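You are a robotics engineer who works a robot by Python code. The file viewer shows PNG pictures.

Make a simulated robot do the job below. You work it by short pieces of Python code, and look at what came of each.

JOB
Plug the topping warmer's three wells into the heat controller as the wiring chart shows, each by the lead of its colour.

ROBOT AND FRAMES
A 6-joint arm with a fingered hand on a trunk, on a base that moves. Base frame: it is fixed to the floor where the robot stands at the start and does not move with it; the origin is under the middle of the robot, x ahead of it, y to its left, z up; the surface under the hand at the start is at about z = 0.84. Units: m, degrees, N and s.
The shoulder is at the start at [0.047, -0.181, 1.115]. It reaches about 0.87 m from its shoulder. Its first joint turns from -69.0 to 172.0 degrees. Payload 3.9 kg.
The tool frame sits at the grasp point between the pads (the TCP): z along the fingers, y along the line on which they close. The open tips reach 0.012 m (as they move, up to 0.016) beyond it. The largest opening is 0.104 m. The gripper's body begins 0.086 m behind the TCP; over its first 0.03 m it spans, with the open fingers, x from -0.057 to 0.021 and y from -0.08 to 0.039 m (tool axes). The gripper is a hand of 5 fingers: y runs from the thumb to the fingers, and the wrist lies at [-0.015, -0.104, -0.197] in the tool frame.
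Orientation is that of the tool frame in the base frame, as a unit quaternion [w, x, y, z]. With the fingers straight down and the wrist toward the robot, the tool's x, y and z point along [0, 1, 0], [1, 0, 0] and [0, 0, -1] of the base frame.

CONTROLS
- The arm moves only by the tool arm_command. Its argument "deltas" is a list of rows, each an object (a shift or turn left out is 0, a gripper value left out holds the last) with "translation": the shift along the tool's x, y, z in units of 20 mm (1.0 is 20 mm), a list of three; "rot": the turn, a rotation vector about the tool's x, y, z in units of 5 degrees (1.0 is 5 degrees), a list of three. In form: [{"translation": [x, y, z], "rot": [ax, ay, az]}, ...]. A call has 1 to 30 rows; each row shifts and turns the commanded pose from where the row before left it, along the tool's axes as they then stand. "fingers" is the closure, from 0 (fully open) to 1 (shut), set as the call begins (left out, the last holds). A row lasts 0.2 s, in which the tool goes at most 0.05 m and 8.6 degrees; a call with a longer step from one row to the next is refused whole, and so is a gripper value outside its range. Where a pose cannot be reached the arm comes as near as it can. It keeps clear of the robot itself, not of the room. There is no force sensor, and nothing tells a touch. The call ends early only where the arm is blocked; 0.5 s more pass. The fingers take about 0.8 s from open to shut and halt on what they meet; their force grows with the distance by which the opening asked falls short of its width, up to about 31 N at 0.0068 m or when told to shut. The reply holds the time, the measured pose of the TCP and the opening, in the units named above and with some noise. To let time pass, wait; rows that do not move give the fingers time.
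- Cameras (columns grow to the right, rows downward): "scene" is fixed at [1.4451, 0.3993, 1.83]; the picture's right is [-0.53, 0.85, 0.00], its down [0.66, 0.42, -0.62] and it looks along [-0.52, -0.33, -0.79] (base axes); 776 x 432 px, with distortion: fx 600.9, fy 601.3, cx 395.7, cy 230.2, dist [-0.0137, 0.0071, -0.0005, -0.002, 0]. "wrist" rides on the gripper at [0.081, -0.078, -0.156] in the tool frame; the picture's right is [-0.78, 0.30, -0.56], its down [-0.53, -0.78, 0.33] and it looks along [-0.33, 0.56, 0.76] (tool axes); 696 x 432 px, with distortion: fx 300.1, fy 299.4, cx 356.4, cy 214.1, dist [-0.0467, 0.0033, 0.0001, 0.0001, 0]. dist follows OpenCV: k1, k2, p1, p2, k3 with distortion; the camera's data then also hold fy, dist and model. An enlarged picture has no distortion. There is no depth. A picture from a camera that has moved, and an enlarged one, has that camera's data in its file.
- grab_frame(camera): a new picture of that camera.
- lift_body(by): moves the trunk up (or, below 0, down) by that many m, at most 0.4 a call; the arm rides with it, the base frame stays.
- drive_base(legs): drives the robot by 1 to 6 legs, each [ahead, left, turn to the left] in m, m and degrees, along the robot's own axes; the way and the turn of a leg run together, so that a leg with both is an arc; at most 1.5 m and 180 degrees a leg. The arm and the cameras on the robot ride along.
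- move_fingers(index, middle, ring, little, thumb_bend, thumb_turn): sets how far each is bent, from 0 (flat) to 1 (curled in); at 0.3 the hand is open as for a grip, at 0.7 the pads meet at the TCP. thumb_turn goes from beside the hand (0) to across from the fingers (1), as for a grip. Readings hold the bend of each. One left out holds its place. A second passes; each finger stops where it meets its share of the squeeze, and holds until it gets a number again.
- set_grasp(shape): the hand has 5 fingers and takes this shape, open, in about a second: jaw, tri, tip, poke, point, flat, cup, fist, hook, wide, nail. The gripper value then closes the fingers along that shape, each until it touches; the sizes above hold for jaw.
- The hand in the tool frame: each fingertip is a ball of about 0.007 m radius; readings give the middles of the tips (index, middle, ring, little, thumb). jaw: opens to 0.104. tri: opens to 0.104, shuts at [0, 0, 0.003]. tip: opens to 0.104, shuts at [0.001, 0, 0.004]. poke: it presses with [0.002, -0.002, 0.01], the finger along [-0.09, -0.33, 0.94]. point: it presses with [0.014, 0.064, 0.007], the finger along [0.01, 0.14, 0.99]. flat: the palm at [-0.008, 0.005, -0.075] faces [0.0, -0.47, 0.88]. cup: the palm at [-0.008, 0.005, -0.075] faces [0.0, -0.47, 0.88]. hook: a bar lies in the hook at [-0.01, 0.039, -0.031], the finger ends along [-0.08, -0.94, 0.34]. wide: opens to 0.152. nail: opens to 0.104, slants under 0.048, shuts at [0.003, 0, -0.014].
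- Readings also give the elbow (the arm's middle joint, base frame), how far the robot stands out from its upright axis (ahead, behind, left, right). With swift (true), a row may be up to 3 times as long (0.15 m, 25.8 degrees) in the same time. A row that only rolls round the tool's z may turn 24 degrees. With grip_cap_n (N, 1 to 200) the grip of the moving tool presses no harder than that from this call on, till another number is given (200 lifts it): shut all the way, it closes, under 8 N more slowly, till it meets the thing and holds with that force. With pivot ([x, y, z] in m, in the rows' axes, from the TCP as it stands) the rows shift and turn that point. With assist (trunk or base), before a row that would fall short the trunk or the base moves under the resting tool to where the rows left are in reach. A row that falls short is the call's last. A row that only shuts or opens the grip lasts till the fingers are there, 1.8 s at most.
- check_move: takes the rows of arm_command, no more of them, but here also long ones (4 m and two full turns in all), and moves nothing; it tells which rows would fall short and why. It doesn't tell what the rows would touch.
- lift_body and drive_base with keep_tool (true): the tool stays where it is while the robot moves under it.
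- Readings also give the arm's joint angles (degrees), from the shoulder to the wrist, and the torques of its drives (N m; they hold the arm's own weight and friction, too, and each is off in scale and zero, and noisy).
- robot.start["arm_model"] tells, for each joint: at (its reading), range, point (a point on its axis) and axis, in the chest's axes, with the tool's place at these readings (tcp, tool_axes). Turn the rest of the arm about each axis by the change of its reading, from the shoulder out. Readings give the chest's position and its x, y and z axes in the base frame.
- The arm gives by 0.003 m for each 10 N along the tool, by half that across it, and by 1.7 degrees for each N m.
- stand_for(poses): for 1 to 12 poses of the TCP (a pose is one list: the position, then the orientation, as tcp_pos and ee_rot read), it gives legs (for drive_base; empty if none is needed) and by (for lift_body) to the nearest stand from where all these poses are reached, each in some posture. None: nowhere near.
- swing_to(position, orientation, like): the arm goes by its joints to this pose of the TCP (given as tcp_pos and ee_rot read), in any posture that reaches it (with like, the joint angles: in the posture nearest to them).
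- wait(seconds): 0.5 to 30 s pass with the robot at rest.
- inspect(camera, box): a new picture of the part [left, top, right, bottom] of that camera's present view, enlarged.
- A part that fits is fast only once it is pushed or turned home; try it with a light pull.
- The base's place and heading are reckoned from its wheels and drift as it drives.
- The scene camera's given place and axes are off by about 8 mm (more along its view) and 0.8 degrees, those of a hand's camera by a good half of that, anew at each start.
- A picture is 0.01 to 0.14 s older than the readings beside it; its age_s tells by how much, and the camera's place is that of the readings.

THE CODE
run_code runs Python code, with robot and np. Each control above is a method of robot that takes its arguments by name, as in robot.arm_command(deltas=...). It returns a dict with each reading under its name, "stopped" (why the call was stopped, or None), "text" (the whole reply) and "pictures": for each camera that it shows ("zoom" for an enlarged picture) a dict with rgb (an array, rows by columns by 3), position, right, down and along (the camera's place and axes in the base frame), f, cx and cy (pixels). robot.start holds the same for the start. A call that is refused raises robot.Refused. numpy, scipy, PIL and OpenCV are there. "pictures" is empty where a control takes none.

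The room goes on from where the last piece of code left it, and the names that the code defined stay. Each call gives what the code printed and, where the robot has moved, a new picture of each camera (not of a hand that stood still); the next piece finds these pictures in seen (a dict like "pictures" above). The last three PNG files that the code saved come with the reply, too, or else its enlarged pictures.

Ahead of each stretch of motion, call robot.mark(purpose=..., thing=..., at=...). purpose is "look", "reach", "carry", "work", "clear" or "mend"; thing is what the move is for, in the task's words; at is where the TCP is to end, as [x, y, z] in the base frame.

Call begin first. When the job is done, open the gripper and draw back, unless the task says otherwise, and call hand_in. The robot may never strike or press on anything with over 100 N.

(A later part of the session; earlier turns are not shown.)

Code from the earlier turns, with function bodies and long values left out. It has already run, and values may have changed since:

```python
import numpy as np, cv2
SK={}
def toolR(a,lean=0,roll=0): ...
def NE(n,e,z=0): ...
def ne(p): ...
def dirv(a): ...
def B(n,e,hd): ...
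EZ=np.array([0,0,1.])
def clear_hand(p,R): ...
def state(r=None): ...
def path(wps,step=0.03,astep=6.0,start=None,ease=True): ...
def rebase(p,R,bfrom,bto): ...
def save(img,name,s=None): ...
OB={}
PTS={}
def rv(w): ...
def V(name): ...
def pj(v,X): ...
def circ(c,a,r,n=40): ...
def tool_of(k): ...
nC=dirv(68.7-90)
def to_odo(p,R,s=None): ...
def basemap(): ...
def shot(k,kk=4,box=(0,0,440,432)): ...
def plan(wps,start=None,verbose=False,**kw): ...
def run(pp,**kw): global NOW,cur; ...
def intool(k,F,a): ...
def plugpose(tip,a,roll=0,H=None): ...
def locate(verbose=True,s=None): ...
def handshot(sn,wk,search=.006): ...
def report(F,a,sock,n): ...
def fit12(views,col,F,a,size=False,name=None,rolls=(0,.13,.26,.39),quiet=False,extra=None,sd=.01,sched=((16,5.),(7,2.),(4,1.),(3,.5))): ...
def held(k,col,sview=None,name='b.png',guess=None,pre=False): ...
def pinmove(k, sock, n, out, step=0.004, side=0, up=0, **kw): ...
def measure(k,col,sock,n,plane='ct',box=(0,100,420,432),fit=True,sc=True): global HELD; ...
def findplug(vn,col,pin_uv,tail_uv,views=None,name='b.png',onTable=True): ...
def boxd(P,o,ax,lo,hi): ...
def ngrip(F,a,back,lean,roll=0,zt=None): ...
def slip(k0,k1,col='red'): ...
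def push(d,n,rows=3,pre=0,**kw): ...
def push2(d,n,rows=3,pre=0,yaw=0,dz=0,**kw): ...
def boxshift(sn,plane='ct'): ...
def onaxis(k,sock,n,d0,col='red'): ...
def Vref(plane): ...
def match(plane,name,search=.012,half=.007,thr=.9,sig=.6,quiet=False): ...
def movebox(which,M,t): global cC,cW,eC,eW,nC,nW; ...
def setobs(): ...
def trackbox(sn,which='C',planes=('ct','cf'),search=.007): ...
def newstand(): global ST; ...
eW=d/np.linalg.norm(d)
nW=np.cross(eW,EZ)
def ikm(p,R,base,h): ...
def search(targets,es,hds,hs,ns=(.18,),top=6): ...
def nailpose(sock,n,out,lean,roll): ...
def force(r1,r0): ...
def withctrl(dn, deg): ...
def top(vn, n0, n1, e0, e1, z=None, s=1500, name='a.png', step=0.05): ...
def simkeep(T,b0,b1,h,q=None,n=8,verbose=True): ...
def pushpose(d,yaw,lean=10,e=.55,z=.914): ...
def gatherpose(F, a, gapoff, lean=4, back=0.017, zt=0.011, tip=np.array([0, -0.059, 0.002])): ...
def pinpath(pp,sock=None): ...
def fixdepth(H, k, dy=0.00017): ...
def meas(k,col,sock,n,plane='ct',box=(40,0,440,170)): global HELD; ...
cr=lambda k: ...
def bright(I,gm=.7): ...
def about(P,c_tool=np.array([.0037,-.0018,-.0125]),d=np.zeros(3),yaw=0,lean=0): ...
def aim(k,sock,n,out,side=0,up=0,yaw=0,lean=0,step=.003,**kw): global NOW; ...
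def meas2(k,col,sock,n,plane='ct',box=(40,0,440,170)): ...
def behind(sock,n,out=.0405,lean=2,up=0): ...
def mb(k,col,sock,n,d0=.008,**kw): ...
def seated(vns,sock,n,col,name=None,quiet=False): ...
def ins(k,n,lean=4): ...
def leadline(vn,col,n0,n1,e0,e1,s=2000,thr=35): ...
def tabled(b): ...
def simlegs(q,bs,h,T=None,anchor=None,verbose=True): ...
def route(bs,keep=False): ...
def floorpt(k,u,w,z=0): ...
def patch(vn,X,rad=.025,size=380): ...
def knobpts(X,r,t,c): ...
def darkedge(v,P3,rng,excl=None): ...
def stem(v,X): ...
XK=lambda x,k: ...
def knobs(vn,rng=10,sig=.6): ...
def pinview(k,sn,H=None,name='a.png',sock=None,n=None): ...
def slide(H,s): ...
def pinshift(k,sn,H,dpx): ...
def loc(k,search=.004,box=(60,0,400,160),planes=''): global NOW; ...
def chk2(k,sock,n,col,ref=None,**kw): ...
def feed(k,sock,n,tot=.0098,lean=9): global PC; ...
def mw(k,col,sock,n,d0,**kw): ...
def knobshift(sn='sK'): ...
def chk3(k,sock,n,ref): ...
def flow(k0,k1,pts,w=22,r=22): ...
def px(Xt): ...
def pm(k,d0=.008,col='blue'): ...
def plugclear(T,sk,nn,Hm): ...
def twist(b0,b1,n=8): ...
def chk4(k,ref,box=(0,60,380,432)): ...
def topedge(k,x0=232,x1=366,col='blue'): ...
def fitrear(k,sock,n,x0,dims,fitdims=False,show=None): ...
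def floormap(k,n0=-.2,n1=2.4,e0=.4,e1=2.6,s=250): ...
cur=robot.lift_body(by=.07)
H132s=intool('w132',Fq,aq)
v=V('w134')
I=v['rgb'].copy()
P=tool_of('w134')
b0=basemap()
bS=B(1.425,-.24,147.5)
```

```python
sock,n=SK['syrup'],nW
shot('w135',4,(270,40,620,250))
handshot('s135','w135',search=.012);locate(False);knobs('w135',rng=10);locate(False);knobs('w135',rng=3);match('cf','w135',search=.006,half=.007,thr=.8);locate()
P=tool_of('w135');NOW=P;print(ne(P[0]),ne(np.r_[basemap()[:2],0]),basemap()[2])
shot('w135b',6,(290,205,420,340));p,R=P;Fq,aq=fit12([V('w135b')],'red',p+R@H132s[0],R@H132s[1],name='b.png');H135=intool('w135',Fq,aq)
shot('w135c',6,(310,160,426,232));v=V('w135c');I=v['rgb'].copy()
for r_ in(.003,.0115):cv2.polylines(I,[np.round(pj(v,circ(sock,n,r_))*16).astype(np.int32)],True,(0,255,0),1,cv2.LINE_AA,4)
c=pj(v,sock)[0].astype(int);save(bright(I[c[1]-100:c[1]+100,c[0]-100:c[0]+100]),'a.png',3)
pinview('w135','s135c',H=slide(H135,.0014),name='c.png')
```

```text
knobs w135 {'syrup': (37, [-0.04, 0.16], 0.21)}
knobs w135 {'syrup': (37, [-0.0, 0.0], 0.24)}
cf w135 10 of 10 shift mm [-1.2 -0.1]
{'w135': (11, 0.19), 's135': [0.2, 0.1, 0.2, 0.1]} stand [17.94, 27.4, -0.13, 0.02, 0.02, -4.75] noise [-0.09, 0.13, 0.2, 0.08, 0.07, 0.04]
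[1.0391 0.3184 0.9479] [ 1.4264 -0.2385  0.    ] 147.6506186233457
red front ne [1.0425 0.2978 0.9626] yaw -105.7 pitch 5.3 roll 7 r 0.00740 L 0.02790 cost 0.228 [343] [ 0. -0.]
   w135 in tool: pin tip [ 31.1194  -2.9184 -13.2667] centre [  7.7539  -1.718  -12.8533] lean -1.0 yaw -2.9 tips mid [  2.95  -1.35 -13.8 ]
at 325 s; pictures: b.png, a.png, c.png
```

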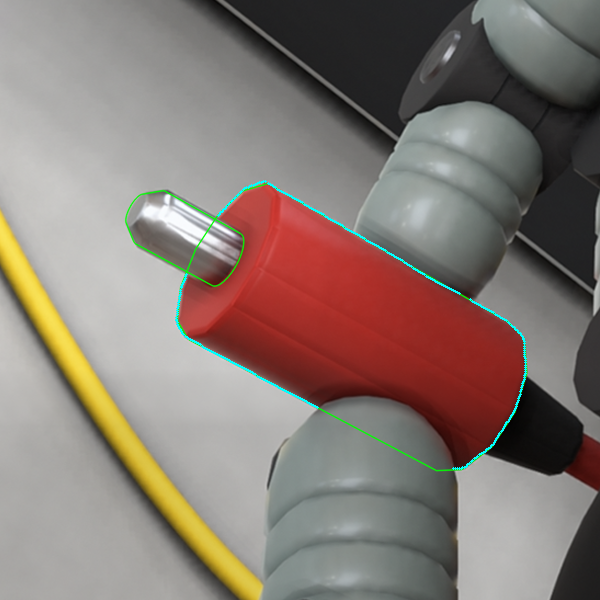

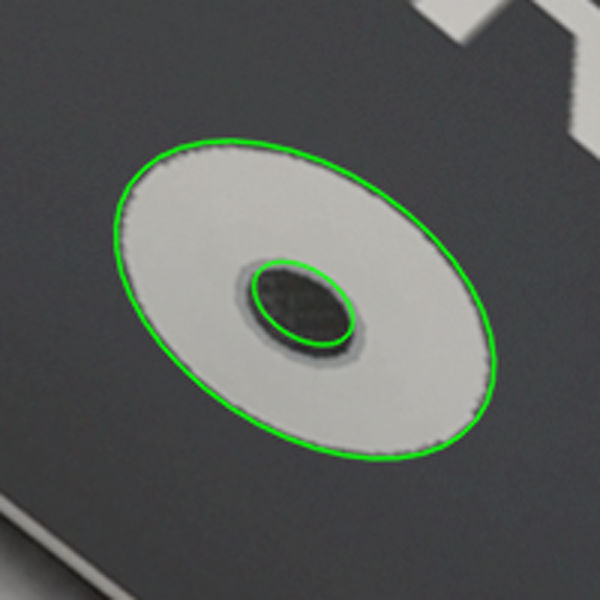

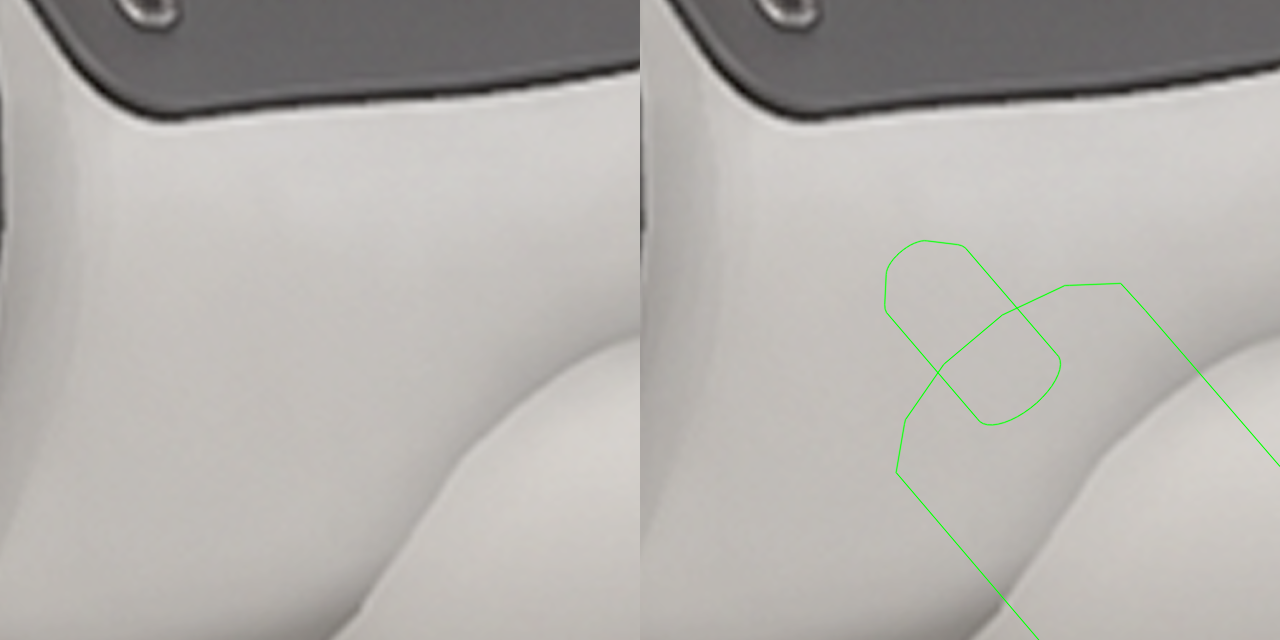

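```python
HELD=slide(H135,.0022)
Tp=plugpose(sock+.018*n,-n+np.tan(np.radians(3))*EZ);print(ne(Tp[0]))
Tm=(NE(1.012,.312,.915),toolR(dirv(188),3,0))
pp=plan([Tm,(Tp[0]+n*.003+EZ*.012,Tp[1],.014),(Tp[0],Tp[1],.007)],astep=6,verbose=True)
robot.mark(purpose='carry',thing='red lead, free plug, to SYRUP',at=to_odo(*Tp)[0].tolist())
```

```text
[0.9854 0.302  0.8642]
0 [1.039 0.318 0.948] [ 15.  52.  90.  64. -70. -13.] 0.0 (0.242, 'warmer') (0.0723, 'warmer', 4)
1 [1.037 0.318 0.946] [ 14.  51.  92.  59. -69.  -5.] 0.0 (0.242, 'warmer') (0.0707, 'warmer', 4)
2 [1.035 0.318 0.945] [ 13.  50.  94.  53. -68.   2.] 0.0 (0.242, 'warmer') (0.0691, 'warmer', 4)
3 [1.033 0.318 0.942] [ 13.  48.  95.  47. -69.   9.] 0.0 (0.24, 'warmer') (0.0662, 'warmer', 0)
4 [1.031 0.318 0.94 ] [ 13.  46.  96.  41. -70.  16.] 0.0 (0.236, 'warmer') (0.0629, 'warmer', 0)
5 [1.028 0.317 0.937] [ 13.  43.  96.  34. -72.  21.] 0.0 (0.232, 'warmer') (0.0595, 'warmer', 0)
6 [1.025 0.316 0.933] [ 14.  40.  96.  28. -74.  27.] 0.0 (0.227, 'warmer') (0.0563, 'warmer', 0)
7 [1.023 0.316 0.93 ] [ 15.  37.  95.  22. -76.  31.] 0.0 (0.22, 'warmer') (0.0531, 'warmer', 0)
8 [1.02  0.315 0.926] [ 16.  34.  94.  16. -78.  36.] 0.0 (0.213, 'warmer') (0.0501, 'warmer', 0)
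9 [1.017 0.314 0.922] [ 18.  31.  92.  10. -79.  40.] 0.0 (0.204, 'warmer') (0.0474, 'warmer', 0)
10 [1.014 0.313 0.918] [ 19.  28.  90.   4. -81.  44.] 0.0 (0.195, 'warmer') (0.0451, 'warmer', 0)
11 [1.011 0.312 0.914] [ 21.  25.  88.  -1. -82.  48.] 0.0 (0.185, 'warmer') (0.043, 'warmer', 0)
12 [1.008 0.31  0.909] [ 23.  22.  85.  -7. -84.  53.] 0.0 (0.174, 'warmer') (0.0407, 'warmer', 0)
13 [1.003 0.308 0.903] [ 25.  20.  81. -11. -85.  58.] 0.0 (0.162, 'warmer') (0.0383, 'warmer', 0)
14 [0.999 0.306 0.897] [ 27.  18.  77. -16. -86.  63.] 0.0 (0.15, 'warmer') (0.0365, 'warmer', 0)
15 [0.995 0.305 0.891] [ 29.  16.  73. -19. -87.  68.] 0.0 (0.137, 'warmer') (0.0358, 'warmer', 0)
16 [0.991 0.303 0.884] [ 31.  14.  68. -23. -88.  74.] 0.0 (0.125, 'warmer') (0.0364, 'warmer', 0)
17 [0.989 0.302 0.877] [ 34.  13.  63. -25. -89.  79.] 0.0 (0.114, 'warmer') (0.0363, 'warmer', 2)
18 [0.987 0.302 0.871] [ 34.  13.  60. -26. -88.  81.] 0.0 (0.107, 'warmer') (0.0339, 'warmer', 13)
19 [0.985 0.302 0.864] [ 35.  12.  59. -26. -87.  82.] 0.0 (0.1, 'warmer') (0.0314, 'warmer', 13)
rows 19 err,marg,arm,hand,dq [0, 26, (0.1, 'warmer', 19), (0.0314, 'warmer', 13, 19), 8] end q [ 35.  12.  59. -26. -87.  82.]
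check: every row is in reach
at 325 s; pictures: scene, wrist
```

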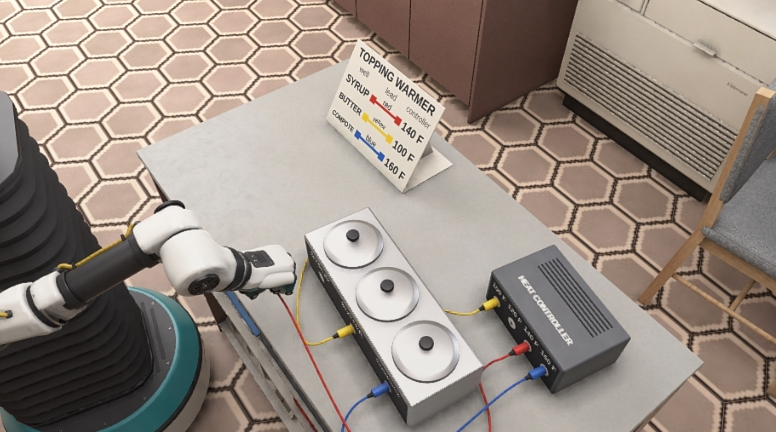

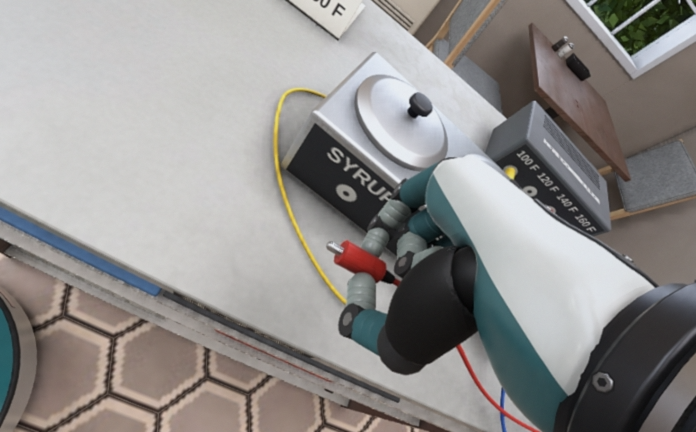

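```python
run(pp)
r_free=cur
shot('w136b',6,(290,205,420,340))
chk3('w136',sock,n,'w135b')
p,R=tool_of('w136');Fq,aq=fit12([V('w136b')],'red',p+R@H135[0],R@H135[1],name='b.png');H136=intool('w136',Fq,aq)
pinview('w136','s136c',H=slide(H136,.0018),name='c.png',sock=sock,n=n)
```

```text
{'stopped': None, 'time_s': 329.4, 'tcp_pos': [1.0394, -0.0897, 0.8661], 'ee_rot': [-0.017, 0.219, 0.976, 0.004], 'opening': 0.0094, 'bend': [0.74, 1.0, 1.0, 1.0, 0.5, 1.0], 'joint angles': [34.1, 12.1, 0.0, 62.6, -26.4, -88.7, 81.2], 'robot x, y, heading': [1.3155, -0.7308, 152.4], 'chest position': [1.3336, -0.739, 1.2783]}
tips [[0.0027, 0.011, -0.0132], [-0.0093, -0.0018, -0.0587], [-0.025, -0.0037, -0.0662], [-0.0366, -0.0053, -0.0702], [0.0032, -0.014, -0.0163]]
torques [11.23, 4.1, -0.39, 7.4, -1.36, 0.13, -0.03]
miss mm [-3.5986 -1.3257  1.6272] [ 0.178  -0.0492  0.0476]
knobs w136 {'syrup': (22, [-0.14, 0.29], 0.53)}
{'w135': (11, 0.2), 'w136': (1, 0.09), 's135': [0.2, 0.1, 0.2, 0.1], 's136': [0.2, 0.1, 0.1, 0.1]} stand [18.16, 28.37, -0.15, 0.03, 0.03, -4.79] noise [-0.31, -0.67, 0.31, 0.03, -0.03, -0.01]
tool vs commanded [-2.5174 -1.0222  1.458 ] force [0. 0. 0.] tips [0.0027, 0.011, -0.0132] [0.0032, -0.014, -0.0163]
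PIN TIP vs socket: out 16.24 side -2.13 up 1.48 mm; yaw 0.1 pitch 3.0
red front ne [0.9621 0.302  0.8797] yaw 152.1 pitch 4.2 roll 9 r 0.00740 L 0.02790 cost 0.207 [331] [ 0. -0.]
   w136 in tool: pin tip [ 31.2389  -1.8653 -13.6503] centre [  7.8714  -1.0273 -12.746 ] lean -2.2 yaw -2.1 tips mid [  2.95  -1.5  -14.75]
at 330 s; pictures: scene, wrist, a.png, b.png, c.png
```

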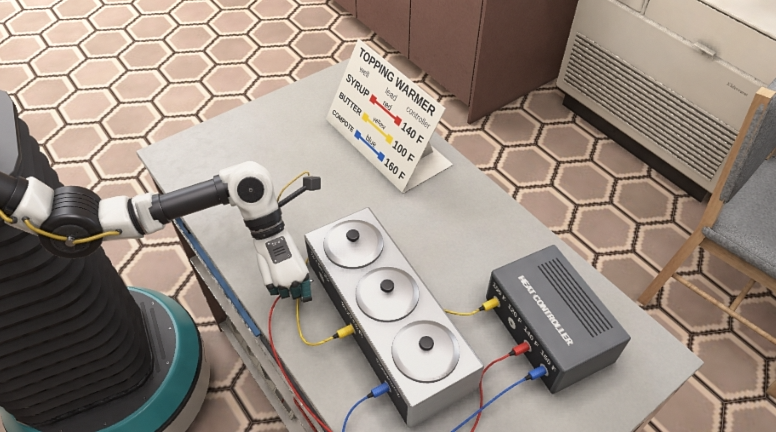

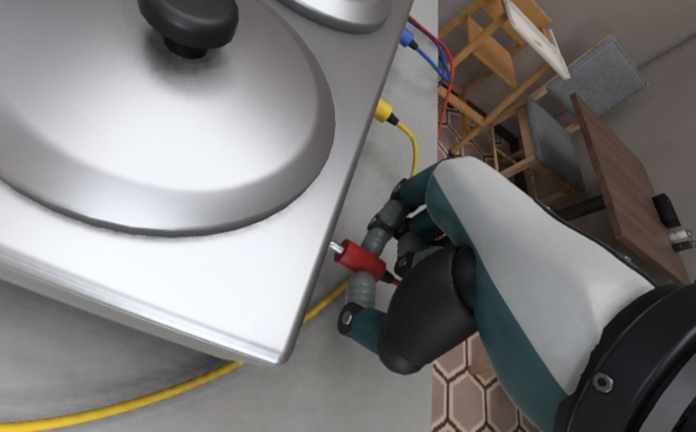

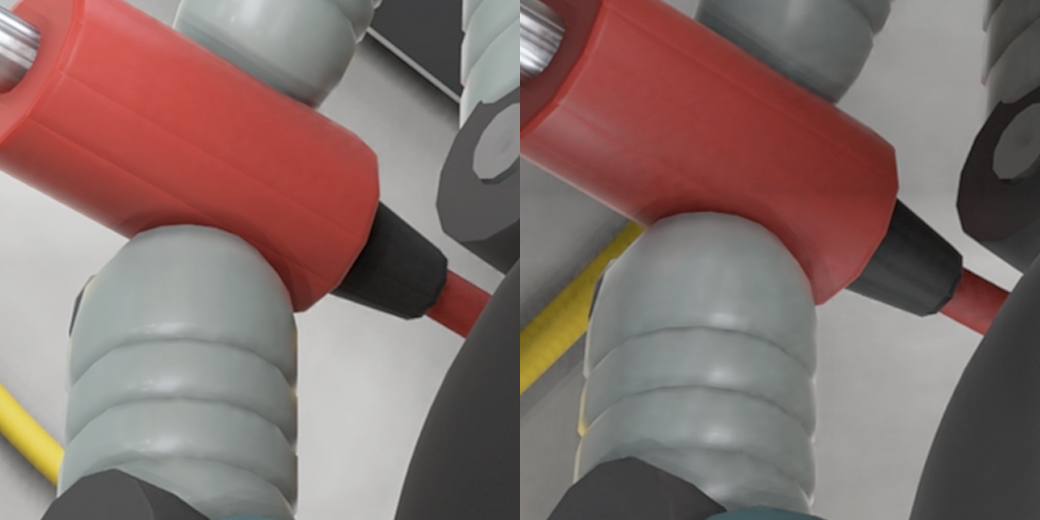

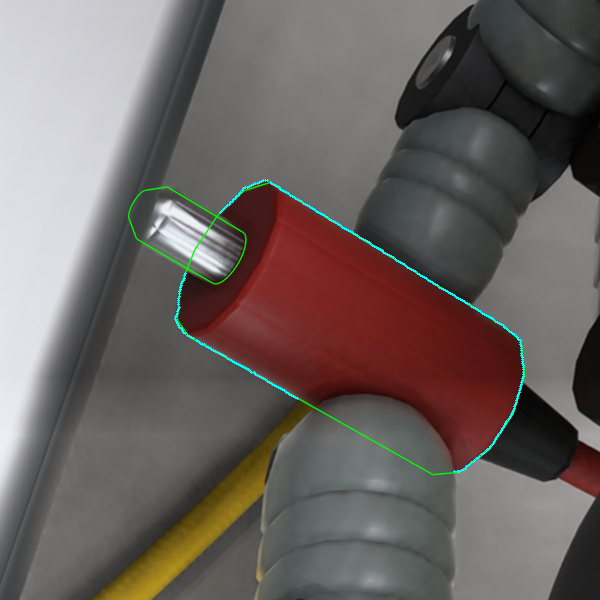

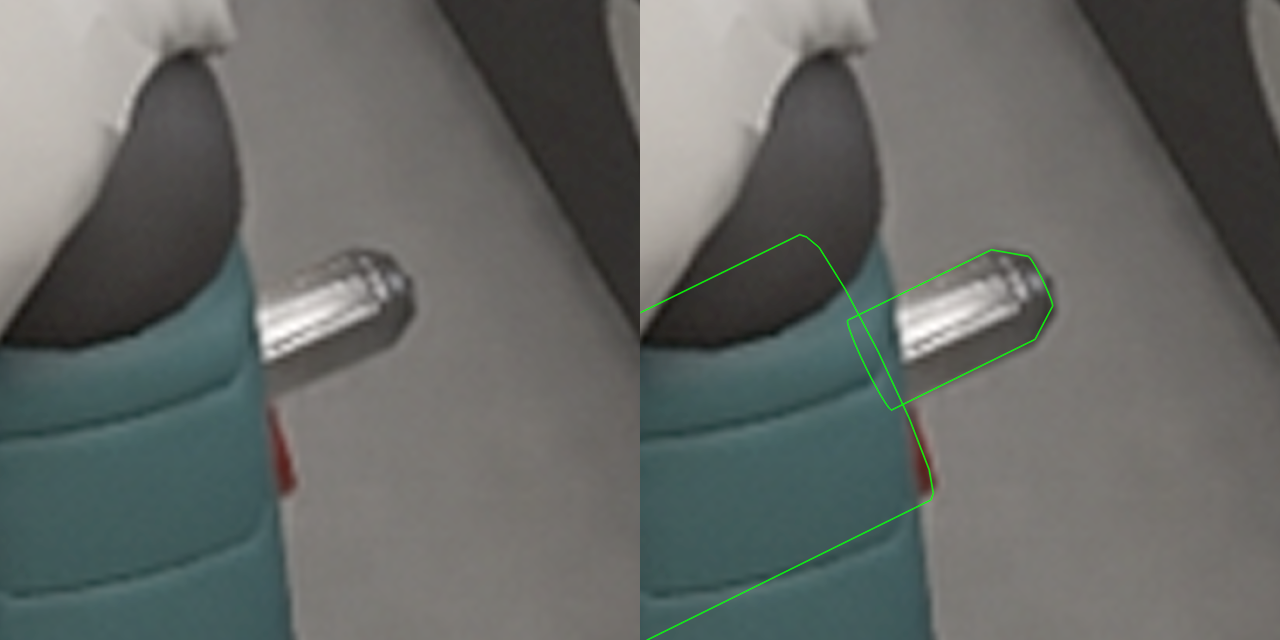

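```python
HELD=slide(H136,.0019)
p,R=tool_of('w136');report(p+R@HELD[0],R@HELD[1],sock,n)
robot.mark(purpose='work',thing='red plug into SYRUP',at=to_odo(NOW[0]-n*.026,NOW[1])[0].tolist())
aim('w136',sock,n,.0022,yaw=.7,lean=-1.2,step=.0035)
r_free=cur
shot('w137b',6,(290,205,420,340));chk3('w137',sock,n,'w136b')
pinview('w137','s137c',name='c.png',sock=sock,n=n)
```

```text
PIN TIP vs socket: out 16.09 side -1.19 up 2.12 mm; yaw -0.8 pitch 4.2
move out/side/up mm -13.887119637410626 1.1910150028837208 -2.1246742855848266 [(0.0152, 'warmer', 13), (0.029, 'lids', 3)]
{'stopped': None, 'time_s': 330.8, 'tcp_pos': [1.0291, -0.0828, 0.8643], 'ee_rot': [-0.007, 0.212, 0.977, 0.002], 'opening': 0.0093, 'bend': [0.74, 1.0, 1.0, 1.0, 0.5, 1.0], 'joint angles': [37.4, 11.6, 0.0, 57.0, -27.2, -86.7, 80.6], 'robot x, y, heading': [1.3155, -0.7308, 152.4], 'chest position': [1.3334, -0.739, 1.2784]}
tips [[0.0027, 0.011, -0.0132], [-0.0093, -0.0018, -0.0587], [-0.025, -0.0037, -0.0662], [-0.0366, -0.0053, -0.0702], [0.0032, -0.014, -0.0163]]
torques [11.78, 3.87, -0.27, 7.53, -1.25, 0.07, 0.1]
miss mm [ 0.5607  0.7345 -0.2294] [ 0.1065 -0.015   0.0239]
knobs w137 {'syrup': (43, [0.51, -0.5], 0.78)}
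{'w136': (1, 0.1), 'w137': (1, 0.22), 's135': [0.2, 0.1, 0.2, 0.1], 's136': [0.2, 0.1, 0.1, 0.1], 's137': [0.1, 0.1, 0.1, 0.1]} stand [17.89, 28.02, -0.21, 0.03, 0.03, -4.76] noise [-0.05, 0.59, 0.05, 0.01, -0.05, 0.0]
tool vs commanded [ 0.8575 -0.4681 -0.2464] force [0. 0. 0.] tips [0.0027, 0.011, -0.0132] [0.0032, -0.014, -0.0163]
PIN TIP vs socket: out 3.21 side -0.02 up -0.18 mm; yaw -0.1 pitch 3.2
at 331 s; pictures: scene, wrist, a.png, c.png
```

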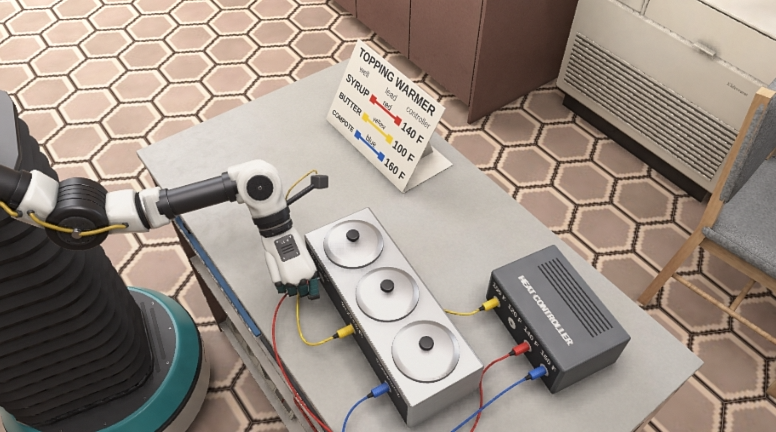

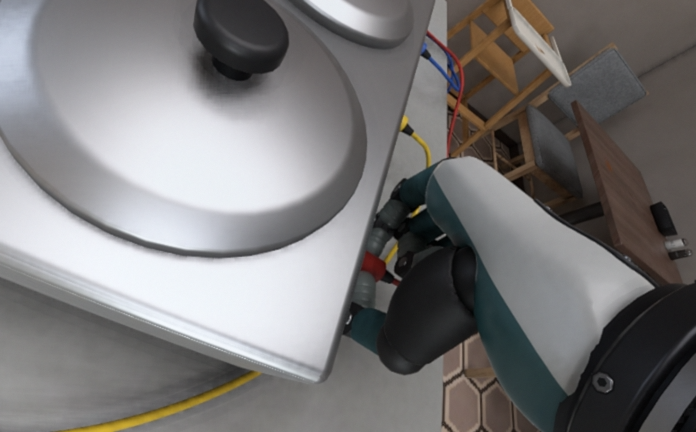

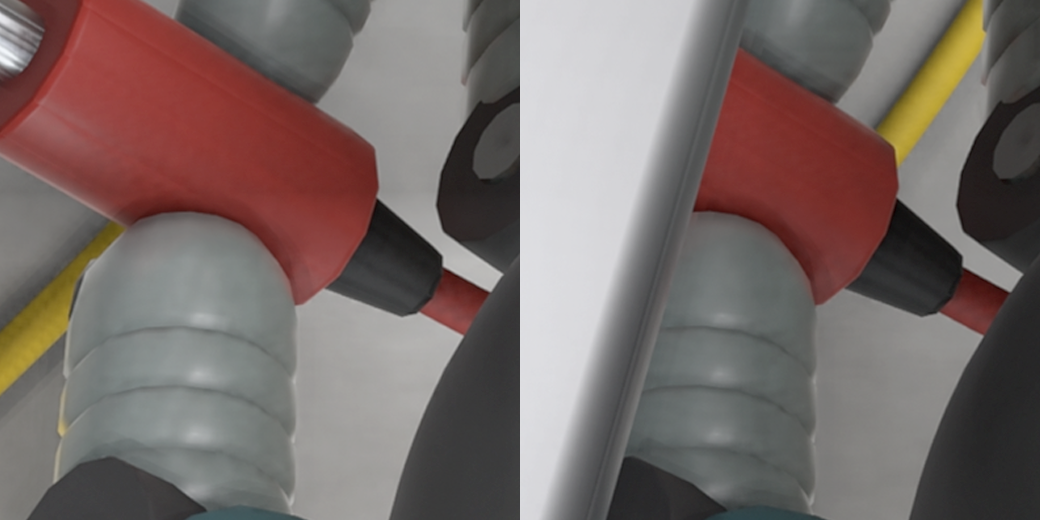

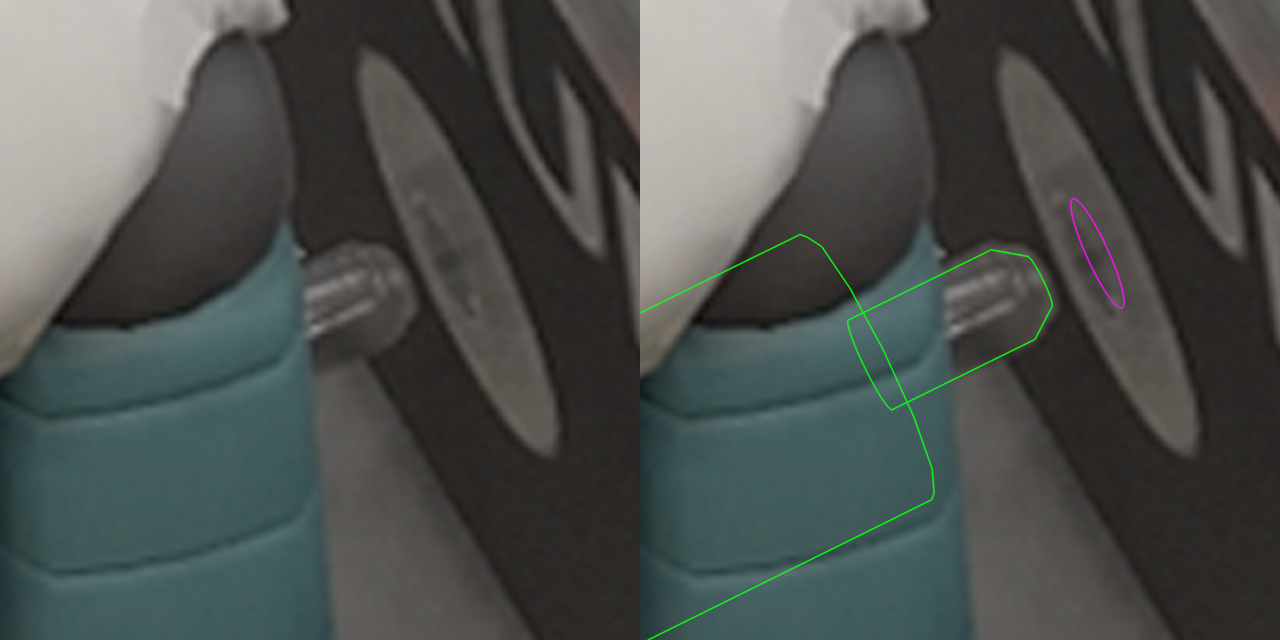

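```python
aim('w137',sock,n,-.0025,side=0,up=-.0001,step=.0015)
shot('w138b',6,(290,205,420,340));chk3('w138',sock,n,'w137b')
pinview('w138','s138c',name='c.png',sock=sock,n=n)
```

```text
move out/side/up mm -5.705100879779245 0.02103161779330197 0.07729436089287667 [(0.0106, 'warmer', 13), (0.0247, 'lids', 3)]
{'stopped': None, 'time_s': 331.8, 'tcp_pos': [1.0238, -0.0823, 0.8648], 'ee_rot': [-0.008, 0.213, 0.977, 0.003], 'opening': 0.0092, 'bend': [0.74, 1.0, 1.0, 1.0, 0.5, 1.0], 'joint angles': [38.5, 11.4, 0.0, 54.9, -27.5, -85.9, 81.1], 'robot x, y, heading': [1.3155, -0.7308, 152.4], 'chest position': [1.334, -0.7392, 1.2783]}
tips [[0.0027, 0.011, -0.0132], [-0.0093, -0.0018, -0.0587], [-0.025, -0.0037, -0.0662], [-0.0366, -0.0053, -0.0702], [0.0033, -0.0139, -0.015]]
torques [12.62, 2.85, -0.34, 7.53, -1.2, 0.57, 0.09]
miss mm [-0.4994 -0.7703  0.3675] [ 0.2053 -0.0579 -0.0514]
knobs w138 {'syrup': (51, [0.23, -0.47], 0.77)}
{'w138': (1, 0.21), 's135': [0.2, 0.1, 0.1, 0.1], 's136': [0.2, 0.1, 0.1, 0.1], 's137': [0.2, 0.2, 0.1, 0.1], 's138': [0.1, 0.1, 0.2, 0.1]} stand [18.11, 28.21, -0.39, 0.04, 0.02, -4.76] noise [-0.19, -0.09, 1.2, -0.01, -0.01, -0.04]
tool vs commanded [ 1.3203 -0.343  -0.3402] force [-2.2  0.  -0.4] tips [0.0027, 0.011, -0.0132] [0.0033, -0.0139, -0.015]
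PIN TIP vs socket: out -1.18 side 0.28 up -0.47 mm; yaw -0.1 pitch 3.1
at 332 s; pictures: scene, wrist, a.png, c.png
```

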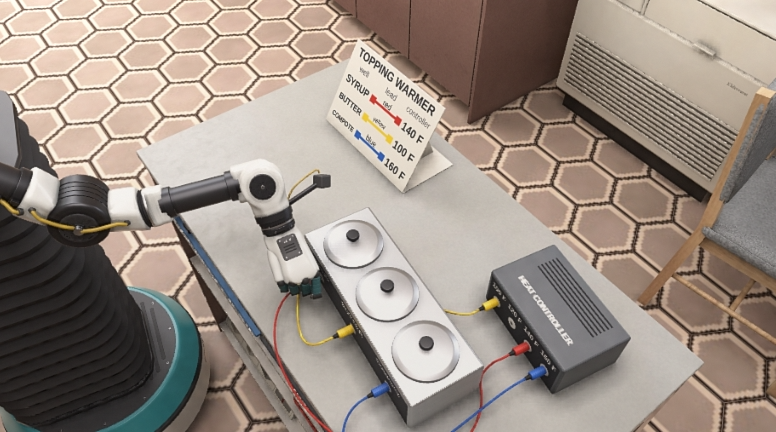

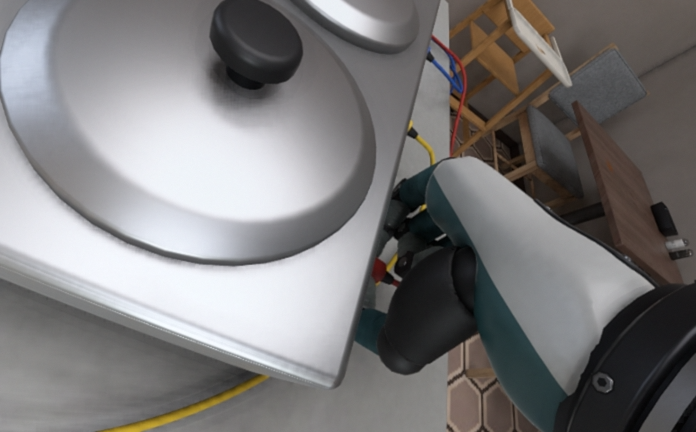

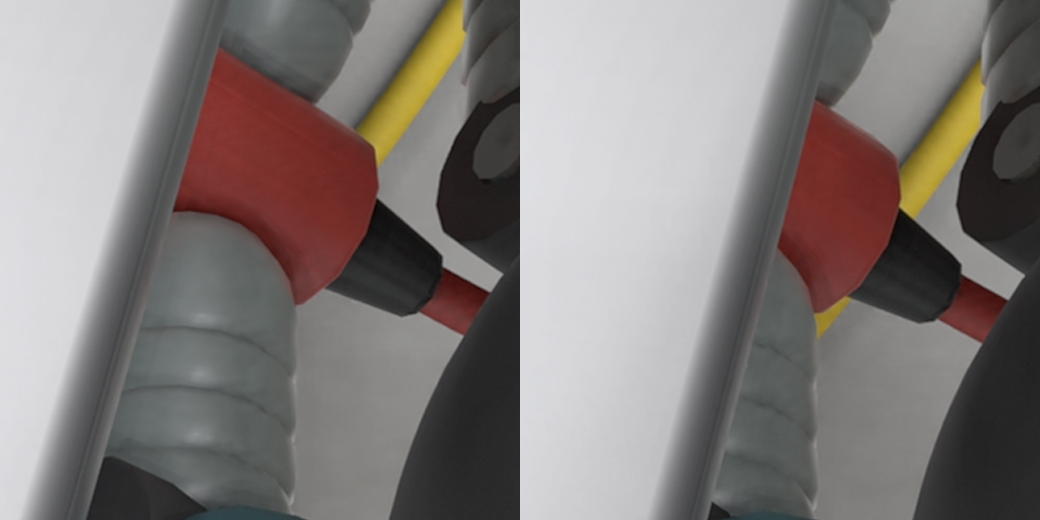

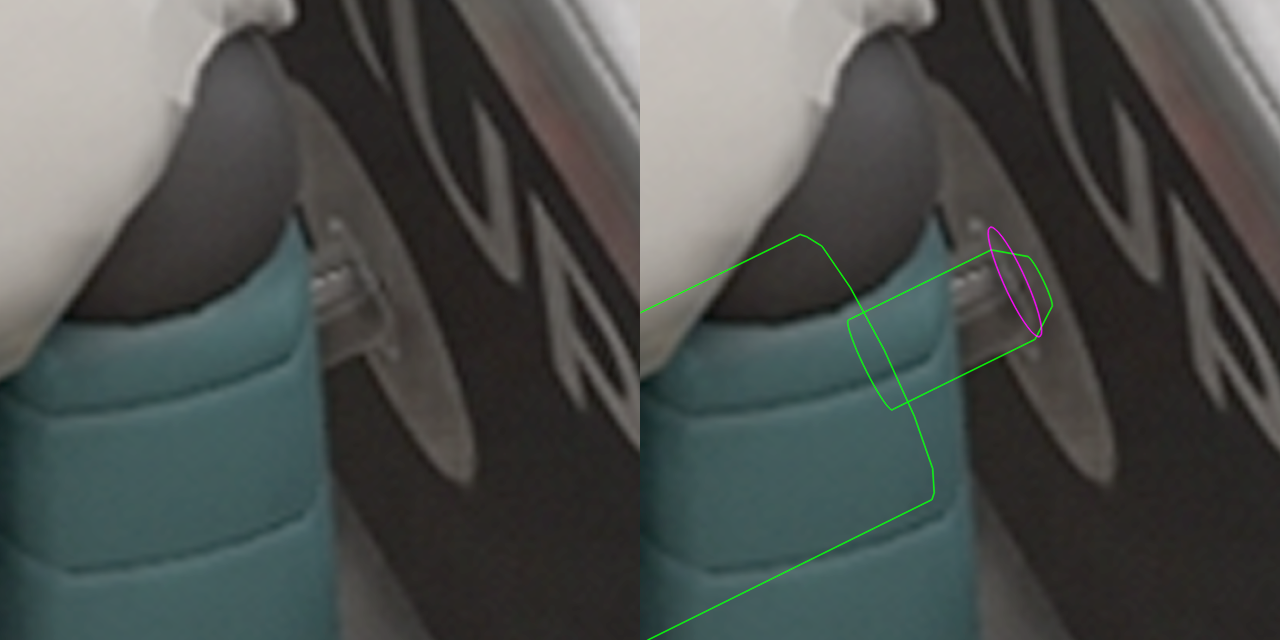

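```python
P=tool_of('w138');T=np.array(cur['fingertips']);m=(T[0]+T[4])/2;PC=HELD[0]+HELD[1]*((m-HELD[0])@HELD[1]);d_=P[0]+P[1]@PC-sock;print(d_@n*1000,d_@eW*1000,d_[2]*1000)
up=-d_[2]*.75;sd=-(d_@eW)*.8
pp=[P]+[about(P,PC,-n*a_*.0098+up*f_*EZ+sd*f_*eW,0,l_*8.5) for a_,f_,l_ in((.12,.35,.17),(.26,.75,.35),(.43,1,.55),(.62,1,.73),(.81,1,.88),(1,1,1))]
print([clear_hand(*x)[0] for x in pp]);run(pp,fingers=1.0,grip_cap_n=8)
shot('w139b',6,(290,205,420,340));pm('w139',.005,'red')
```

```text
26.271011908853477 0.24802342560504095 -1.9662159445678062
[(0.0118, 'warmer', 13), (0.0122, 'warmer', 13), (0.0123, 'warmer', 2), (0.0121, 'warmer', 2), (0.011, 'warmer', 11), (0.0093, 'warmer', 11), (0.0076, 'warmer', 11)]
{'stopped': None, 'time_s': 333.4, 'tcp_pos': [1.0165, -0.0787, 0.8655], 'ee_rot': [-0.08, 0.212, 0.974, 0.018], 'opening': 0.0094, 'bend': [0.75, 1.0, 1.0, 1.0, 0.5, 1.0], 'joint angles': [34.4, 12.0, 0.0, 61.3, -25.6, -81.5, 85.2], 'robot x, y, heading': [1.3155, -0.7308, 152.4], 'chest position': [1.3353, -0.7387, 1.278]}
tips [[0.0039, 0.0106, -0.0144], [-0.0093, -0.0018, -0.0587], [-0.025, -0.0037, -0.0662], [-0.0366, -0.0053, -0.0702], [0.0013, -0.0136, -0.015]]
torques [13.93, 2.99, -0.58, 8.66, -0.96, 1.29, -0.01]
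miss mm [ 1.6489 -1.1536  0.0362] [ 0.1383 -0.0216 -0.0472]
knobs w139 {'syrup': (61, [0.28, -0.72], 0.68)}
PNc [19.44 -1.69  3.18] force [-5.1 -1.5  0.6]
w139b depth mm 4.32 side -1.96 106
at 333 s; pictures: scene, wrist, a.png, b.png
```

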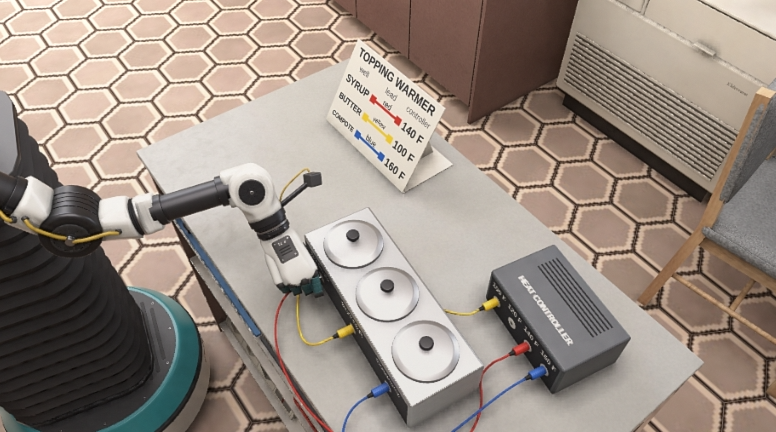

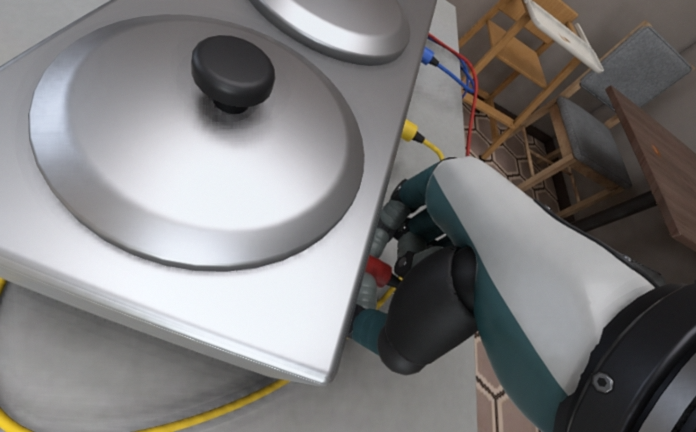

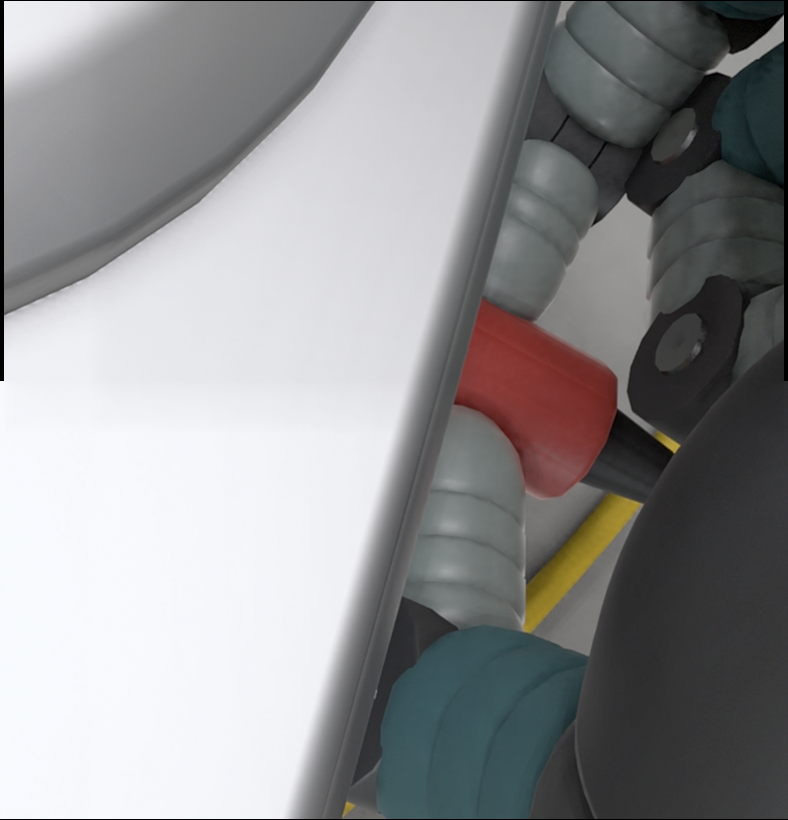

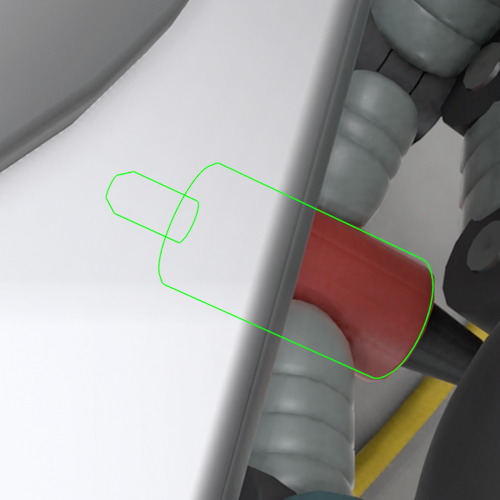

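```python
A=NOW
pp=[A]+[(A[0]+eW*s_-EZ*z_-n*x_,A[1]) for s_,z_,x_ in ((.0008,.0003,.0006),(.0015,.0006,.0015),(.0018,.0007,.0026))]
print(clear_hand(*pp[-1]));run(pp)
shot('w140b',6,(290,205,420,340));pm('w140',.005,'red')
```

```text
[(0.005, 'warmer', 11), (0.0235, 'lids', 11)]
{'stopped': None, 'time_s': 334.3, 'tcp_pos': [1.014, -0.0758, 0.865], 'ee_rot': [-0.08, 0.212, 0.974, 0.018], 'opening': 0.0095, 'bend': [0.75, 1.0, 1.0, 1.0, 0.5, 1.0], 'joint angles': [35.1, 12.1, 0.0, 59.9, -25.6, -80.8, 85.4], 'robot x, y, heading': [1.3155, -0.7308, 152.4], 'chest position': [1.3352, -0.7391, 1.278]}
tips [[0.0039, 0.0106, -0.0144], [-0.0093, -0.0018, -0.0587], [-0.025, -0.0037, -0.0662], [-0.0366, -0.0053, -0.0702], [0.0013, -0.0136, -0.015]]
torques [13.7, 3.57, -0.44, 8.47, -1.02, 1.61, 0.14]
miss mm [ 1.0061 -0.9082  0.0944] [ 0.1415 -0.0278 -0.0472]
knobs w140 {'syrup': (60, [0.47, -0.46], 0.59)}
PNc [16.69  0.05  2.27] force [-7.2  1.5 -1.2]
w140b depth mm 5.09 side -0.43 80
at 334 s; pictures: scene, wrist, a.png, b.png
```

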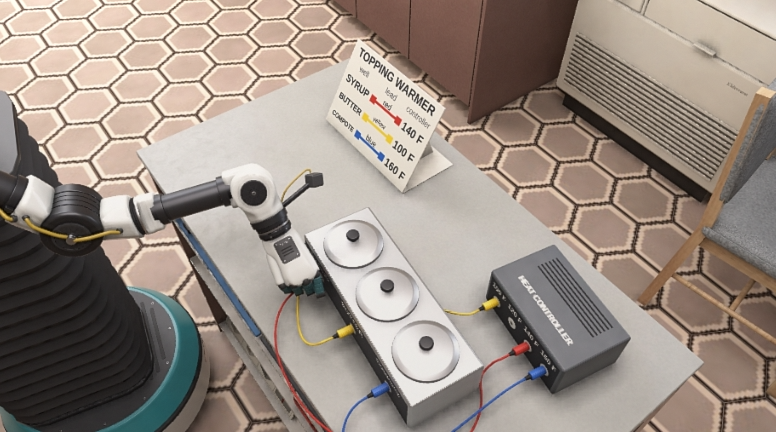

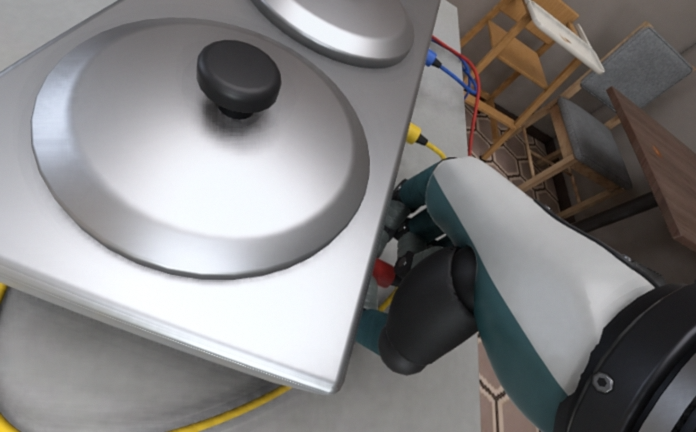

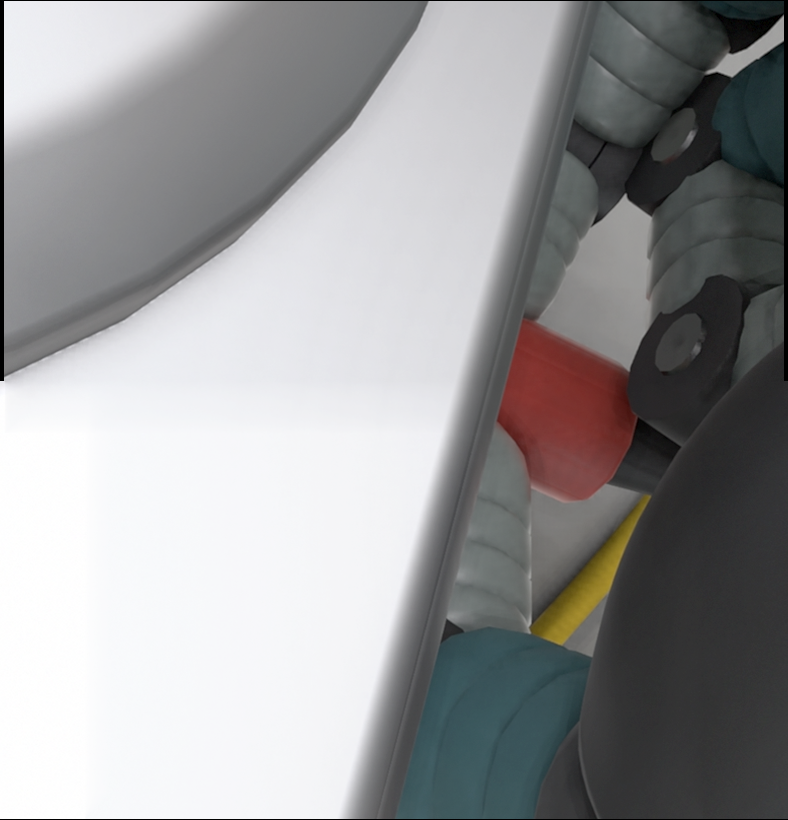

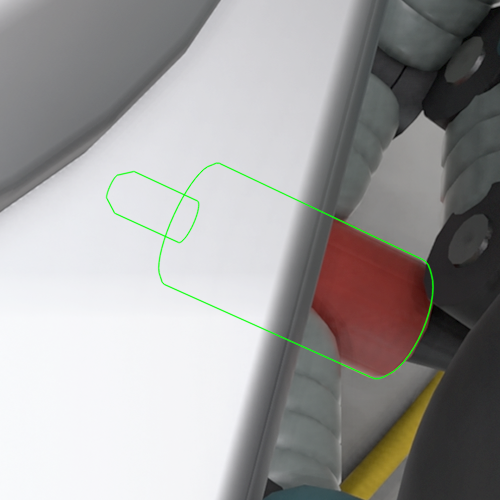

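```python
P=tool_of('w140')
run([NOW,(NOW[0]+n*.0032,NOW[1])])
A=(P[0]+n*.0012,P[1])
Tb=behind(sock,n,.0425,3)
pp=[A]+path([(A[0]+n*.003,A[1],.003),(Tb[0],Tb[1],.008)],start=A,astep=3)
run(pp,fingers=.80)
r_free=cur
shot('w141b',6,(290,205,420,340));pm('w141',.005,'red')
```

```text
{'stopped': None, 'time_s': 334.9, 'tcp_pos': [1.0148, -0.0761, 0.8662], 'ee_rot': [-0.08, 0.211, 0.974, 0.018], 'opening': 0.0095, 'bend': [0.75, 1.0, 1.0, 1.0, 0.5, 1.0], 'joint angles': [34.7, 12.2, 0.0, 60.7, -25.5, -81.0, 85.3], 'robot x, y, heading': [1.3154, -0.7307, 152.4], 'chest position': [1.3352, -0.7391, 1.2802]}
tips [[0.0039, 0.0106, -0.0144], [-0.0093, -0.0018, -0.0587], [-0.025, -0.0037, -0.0662], [-0.0366, -0.0053, -0.0702], [0.0013, -0.0136, -0.015]]
torques [12.32, 4.31, -0.54, 8.28, -1.05, 0.65, 0.09]
miss mm [-1.173   0.1921  1.2188] [ 0.1548 -0.0239  0.0779]
{'stopped': None, 'time_s': 337.1, 'tcp_pos': [1.0377, -0.087, 0.8642], 'ee_rot': [-0.024, 0.198, 0.98, 0.005], 'opening': 0.0199, 'bend': [0.72, 0.93, 0.95, 0.96, 0.5, 1.0], 'joint angles': [33.3, 12.8, 0.0, 63.4, -25.1, -86.3, 79.5], 'robot x, y, heading': [1.3155, -0.7308, 152.4], 'chest position': [1.3348, -0.7389, 1.2803]}
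tips [[0.0031, 0.0166, -0.0145], [-0.0086, -0.0038, -0.0472], [-0.0252, -0.0063, -0.0549], [-0.0356, -0.0081, -0.0623], [0.0031, -0.0176, -0.0146]]
torques [11.83, 4.47, -0.05, 7.01, -1.41, 0.15, -0.04]
miss mm [-2.4824 -0.1728  1.4743] [-0.0285 -0.1536 -0.4393]
knobs w141 {'syrup': (20, [0.66, -0.58], 0.58)}
PNc [40.84  0.1   0.74] force [0. 0. 0.]
w141b depth mm 5.27 side -0.28 200
at 337 s; pictures: scene, wrist, a.png, b.png
```

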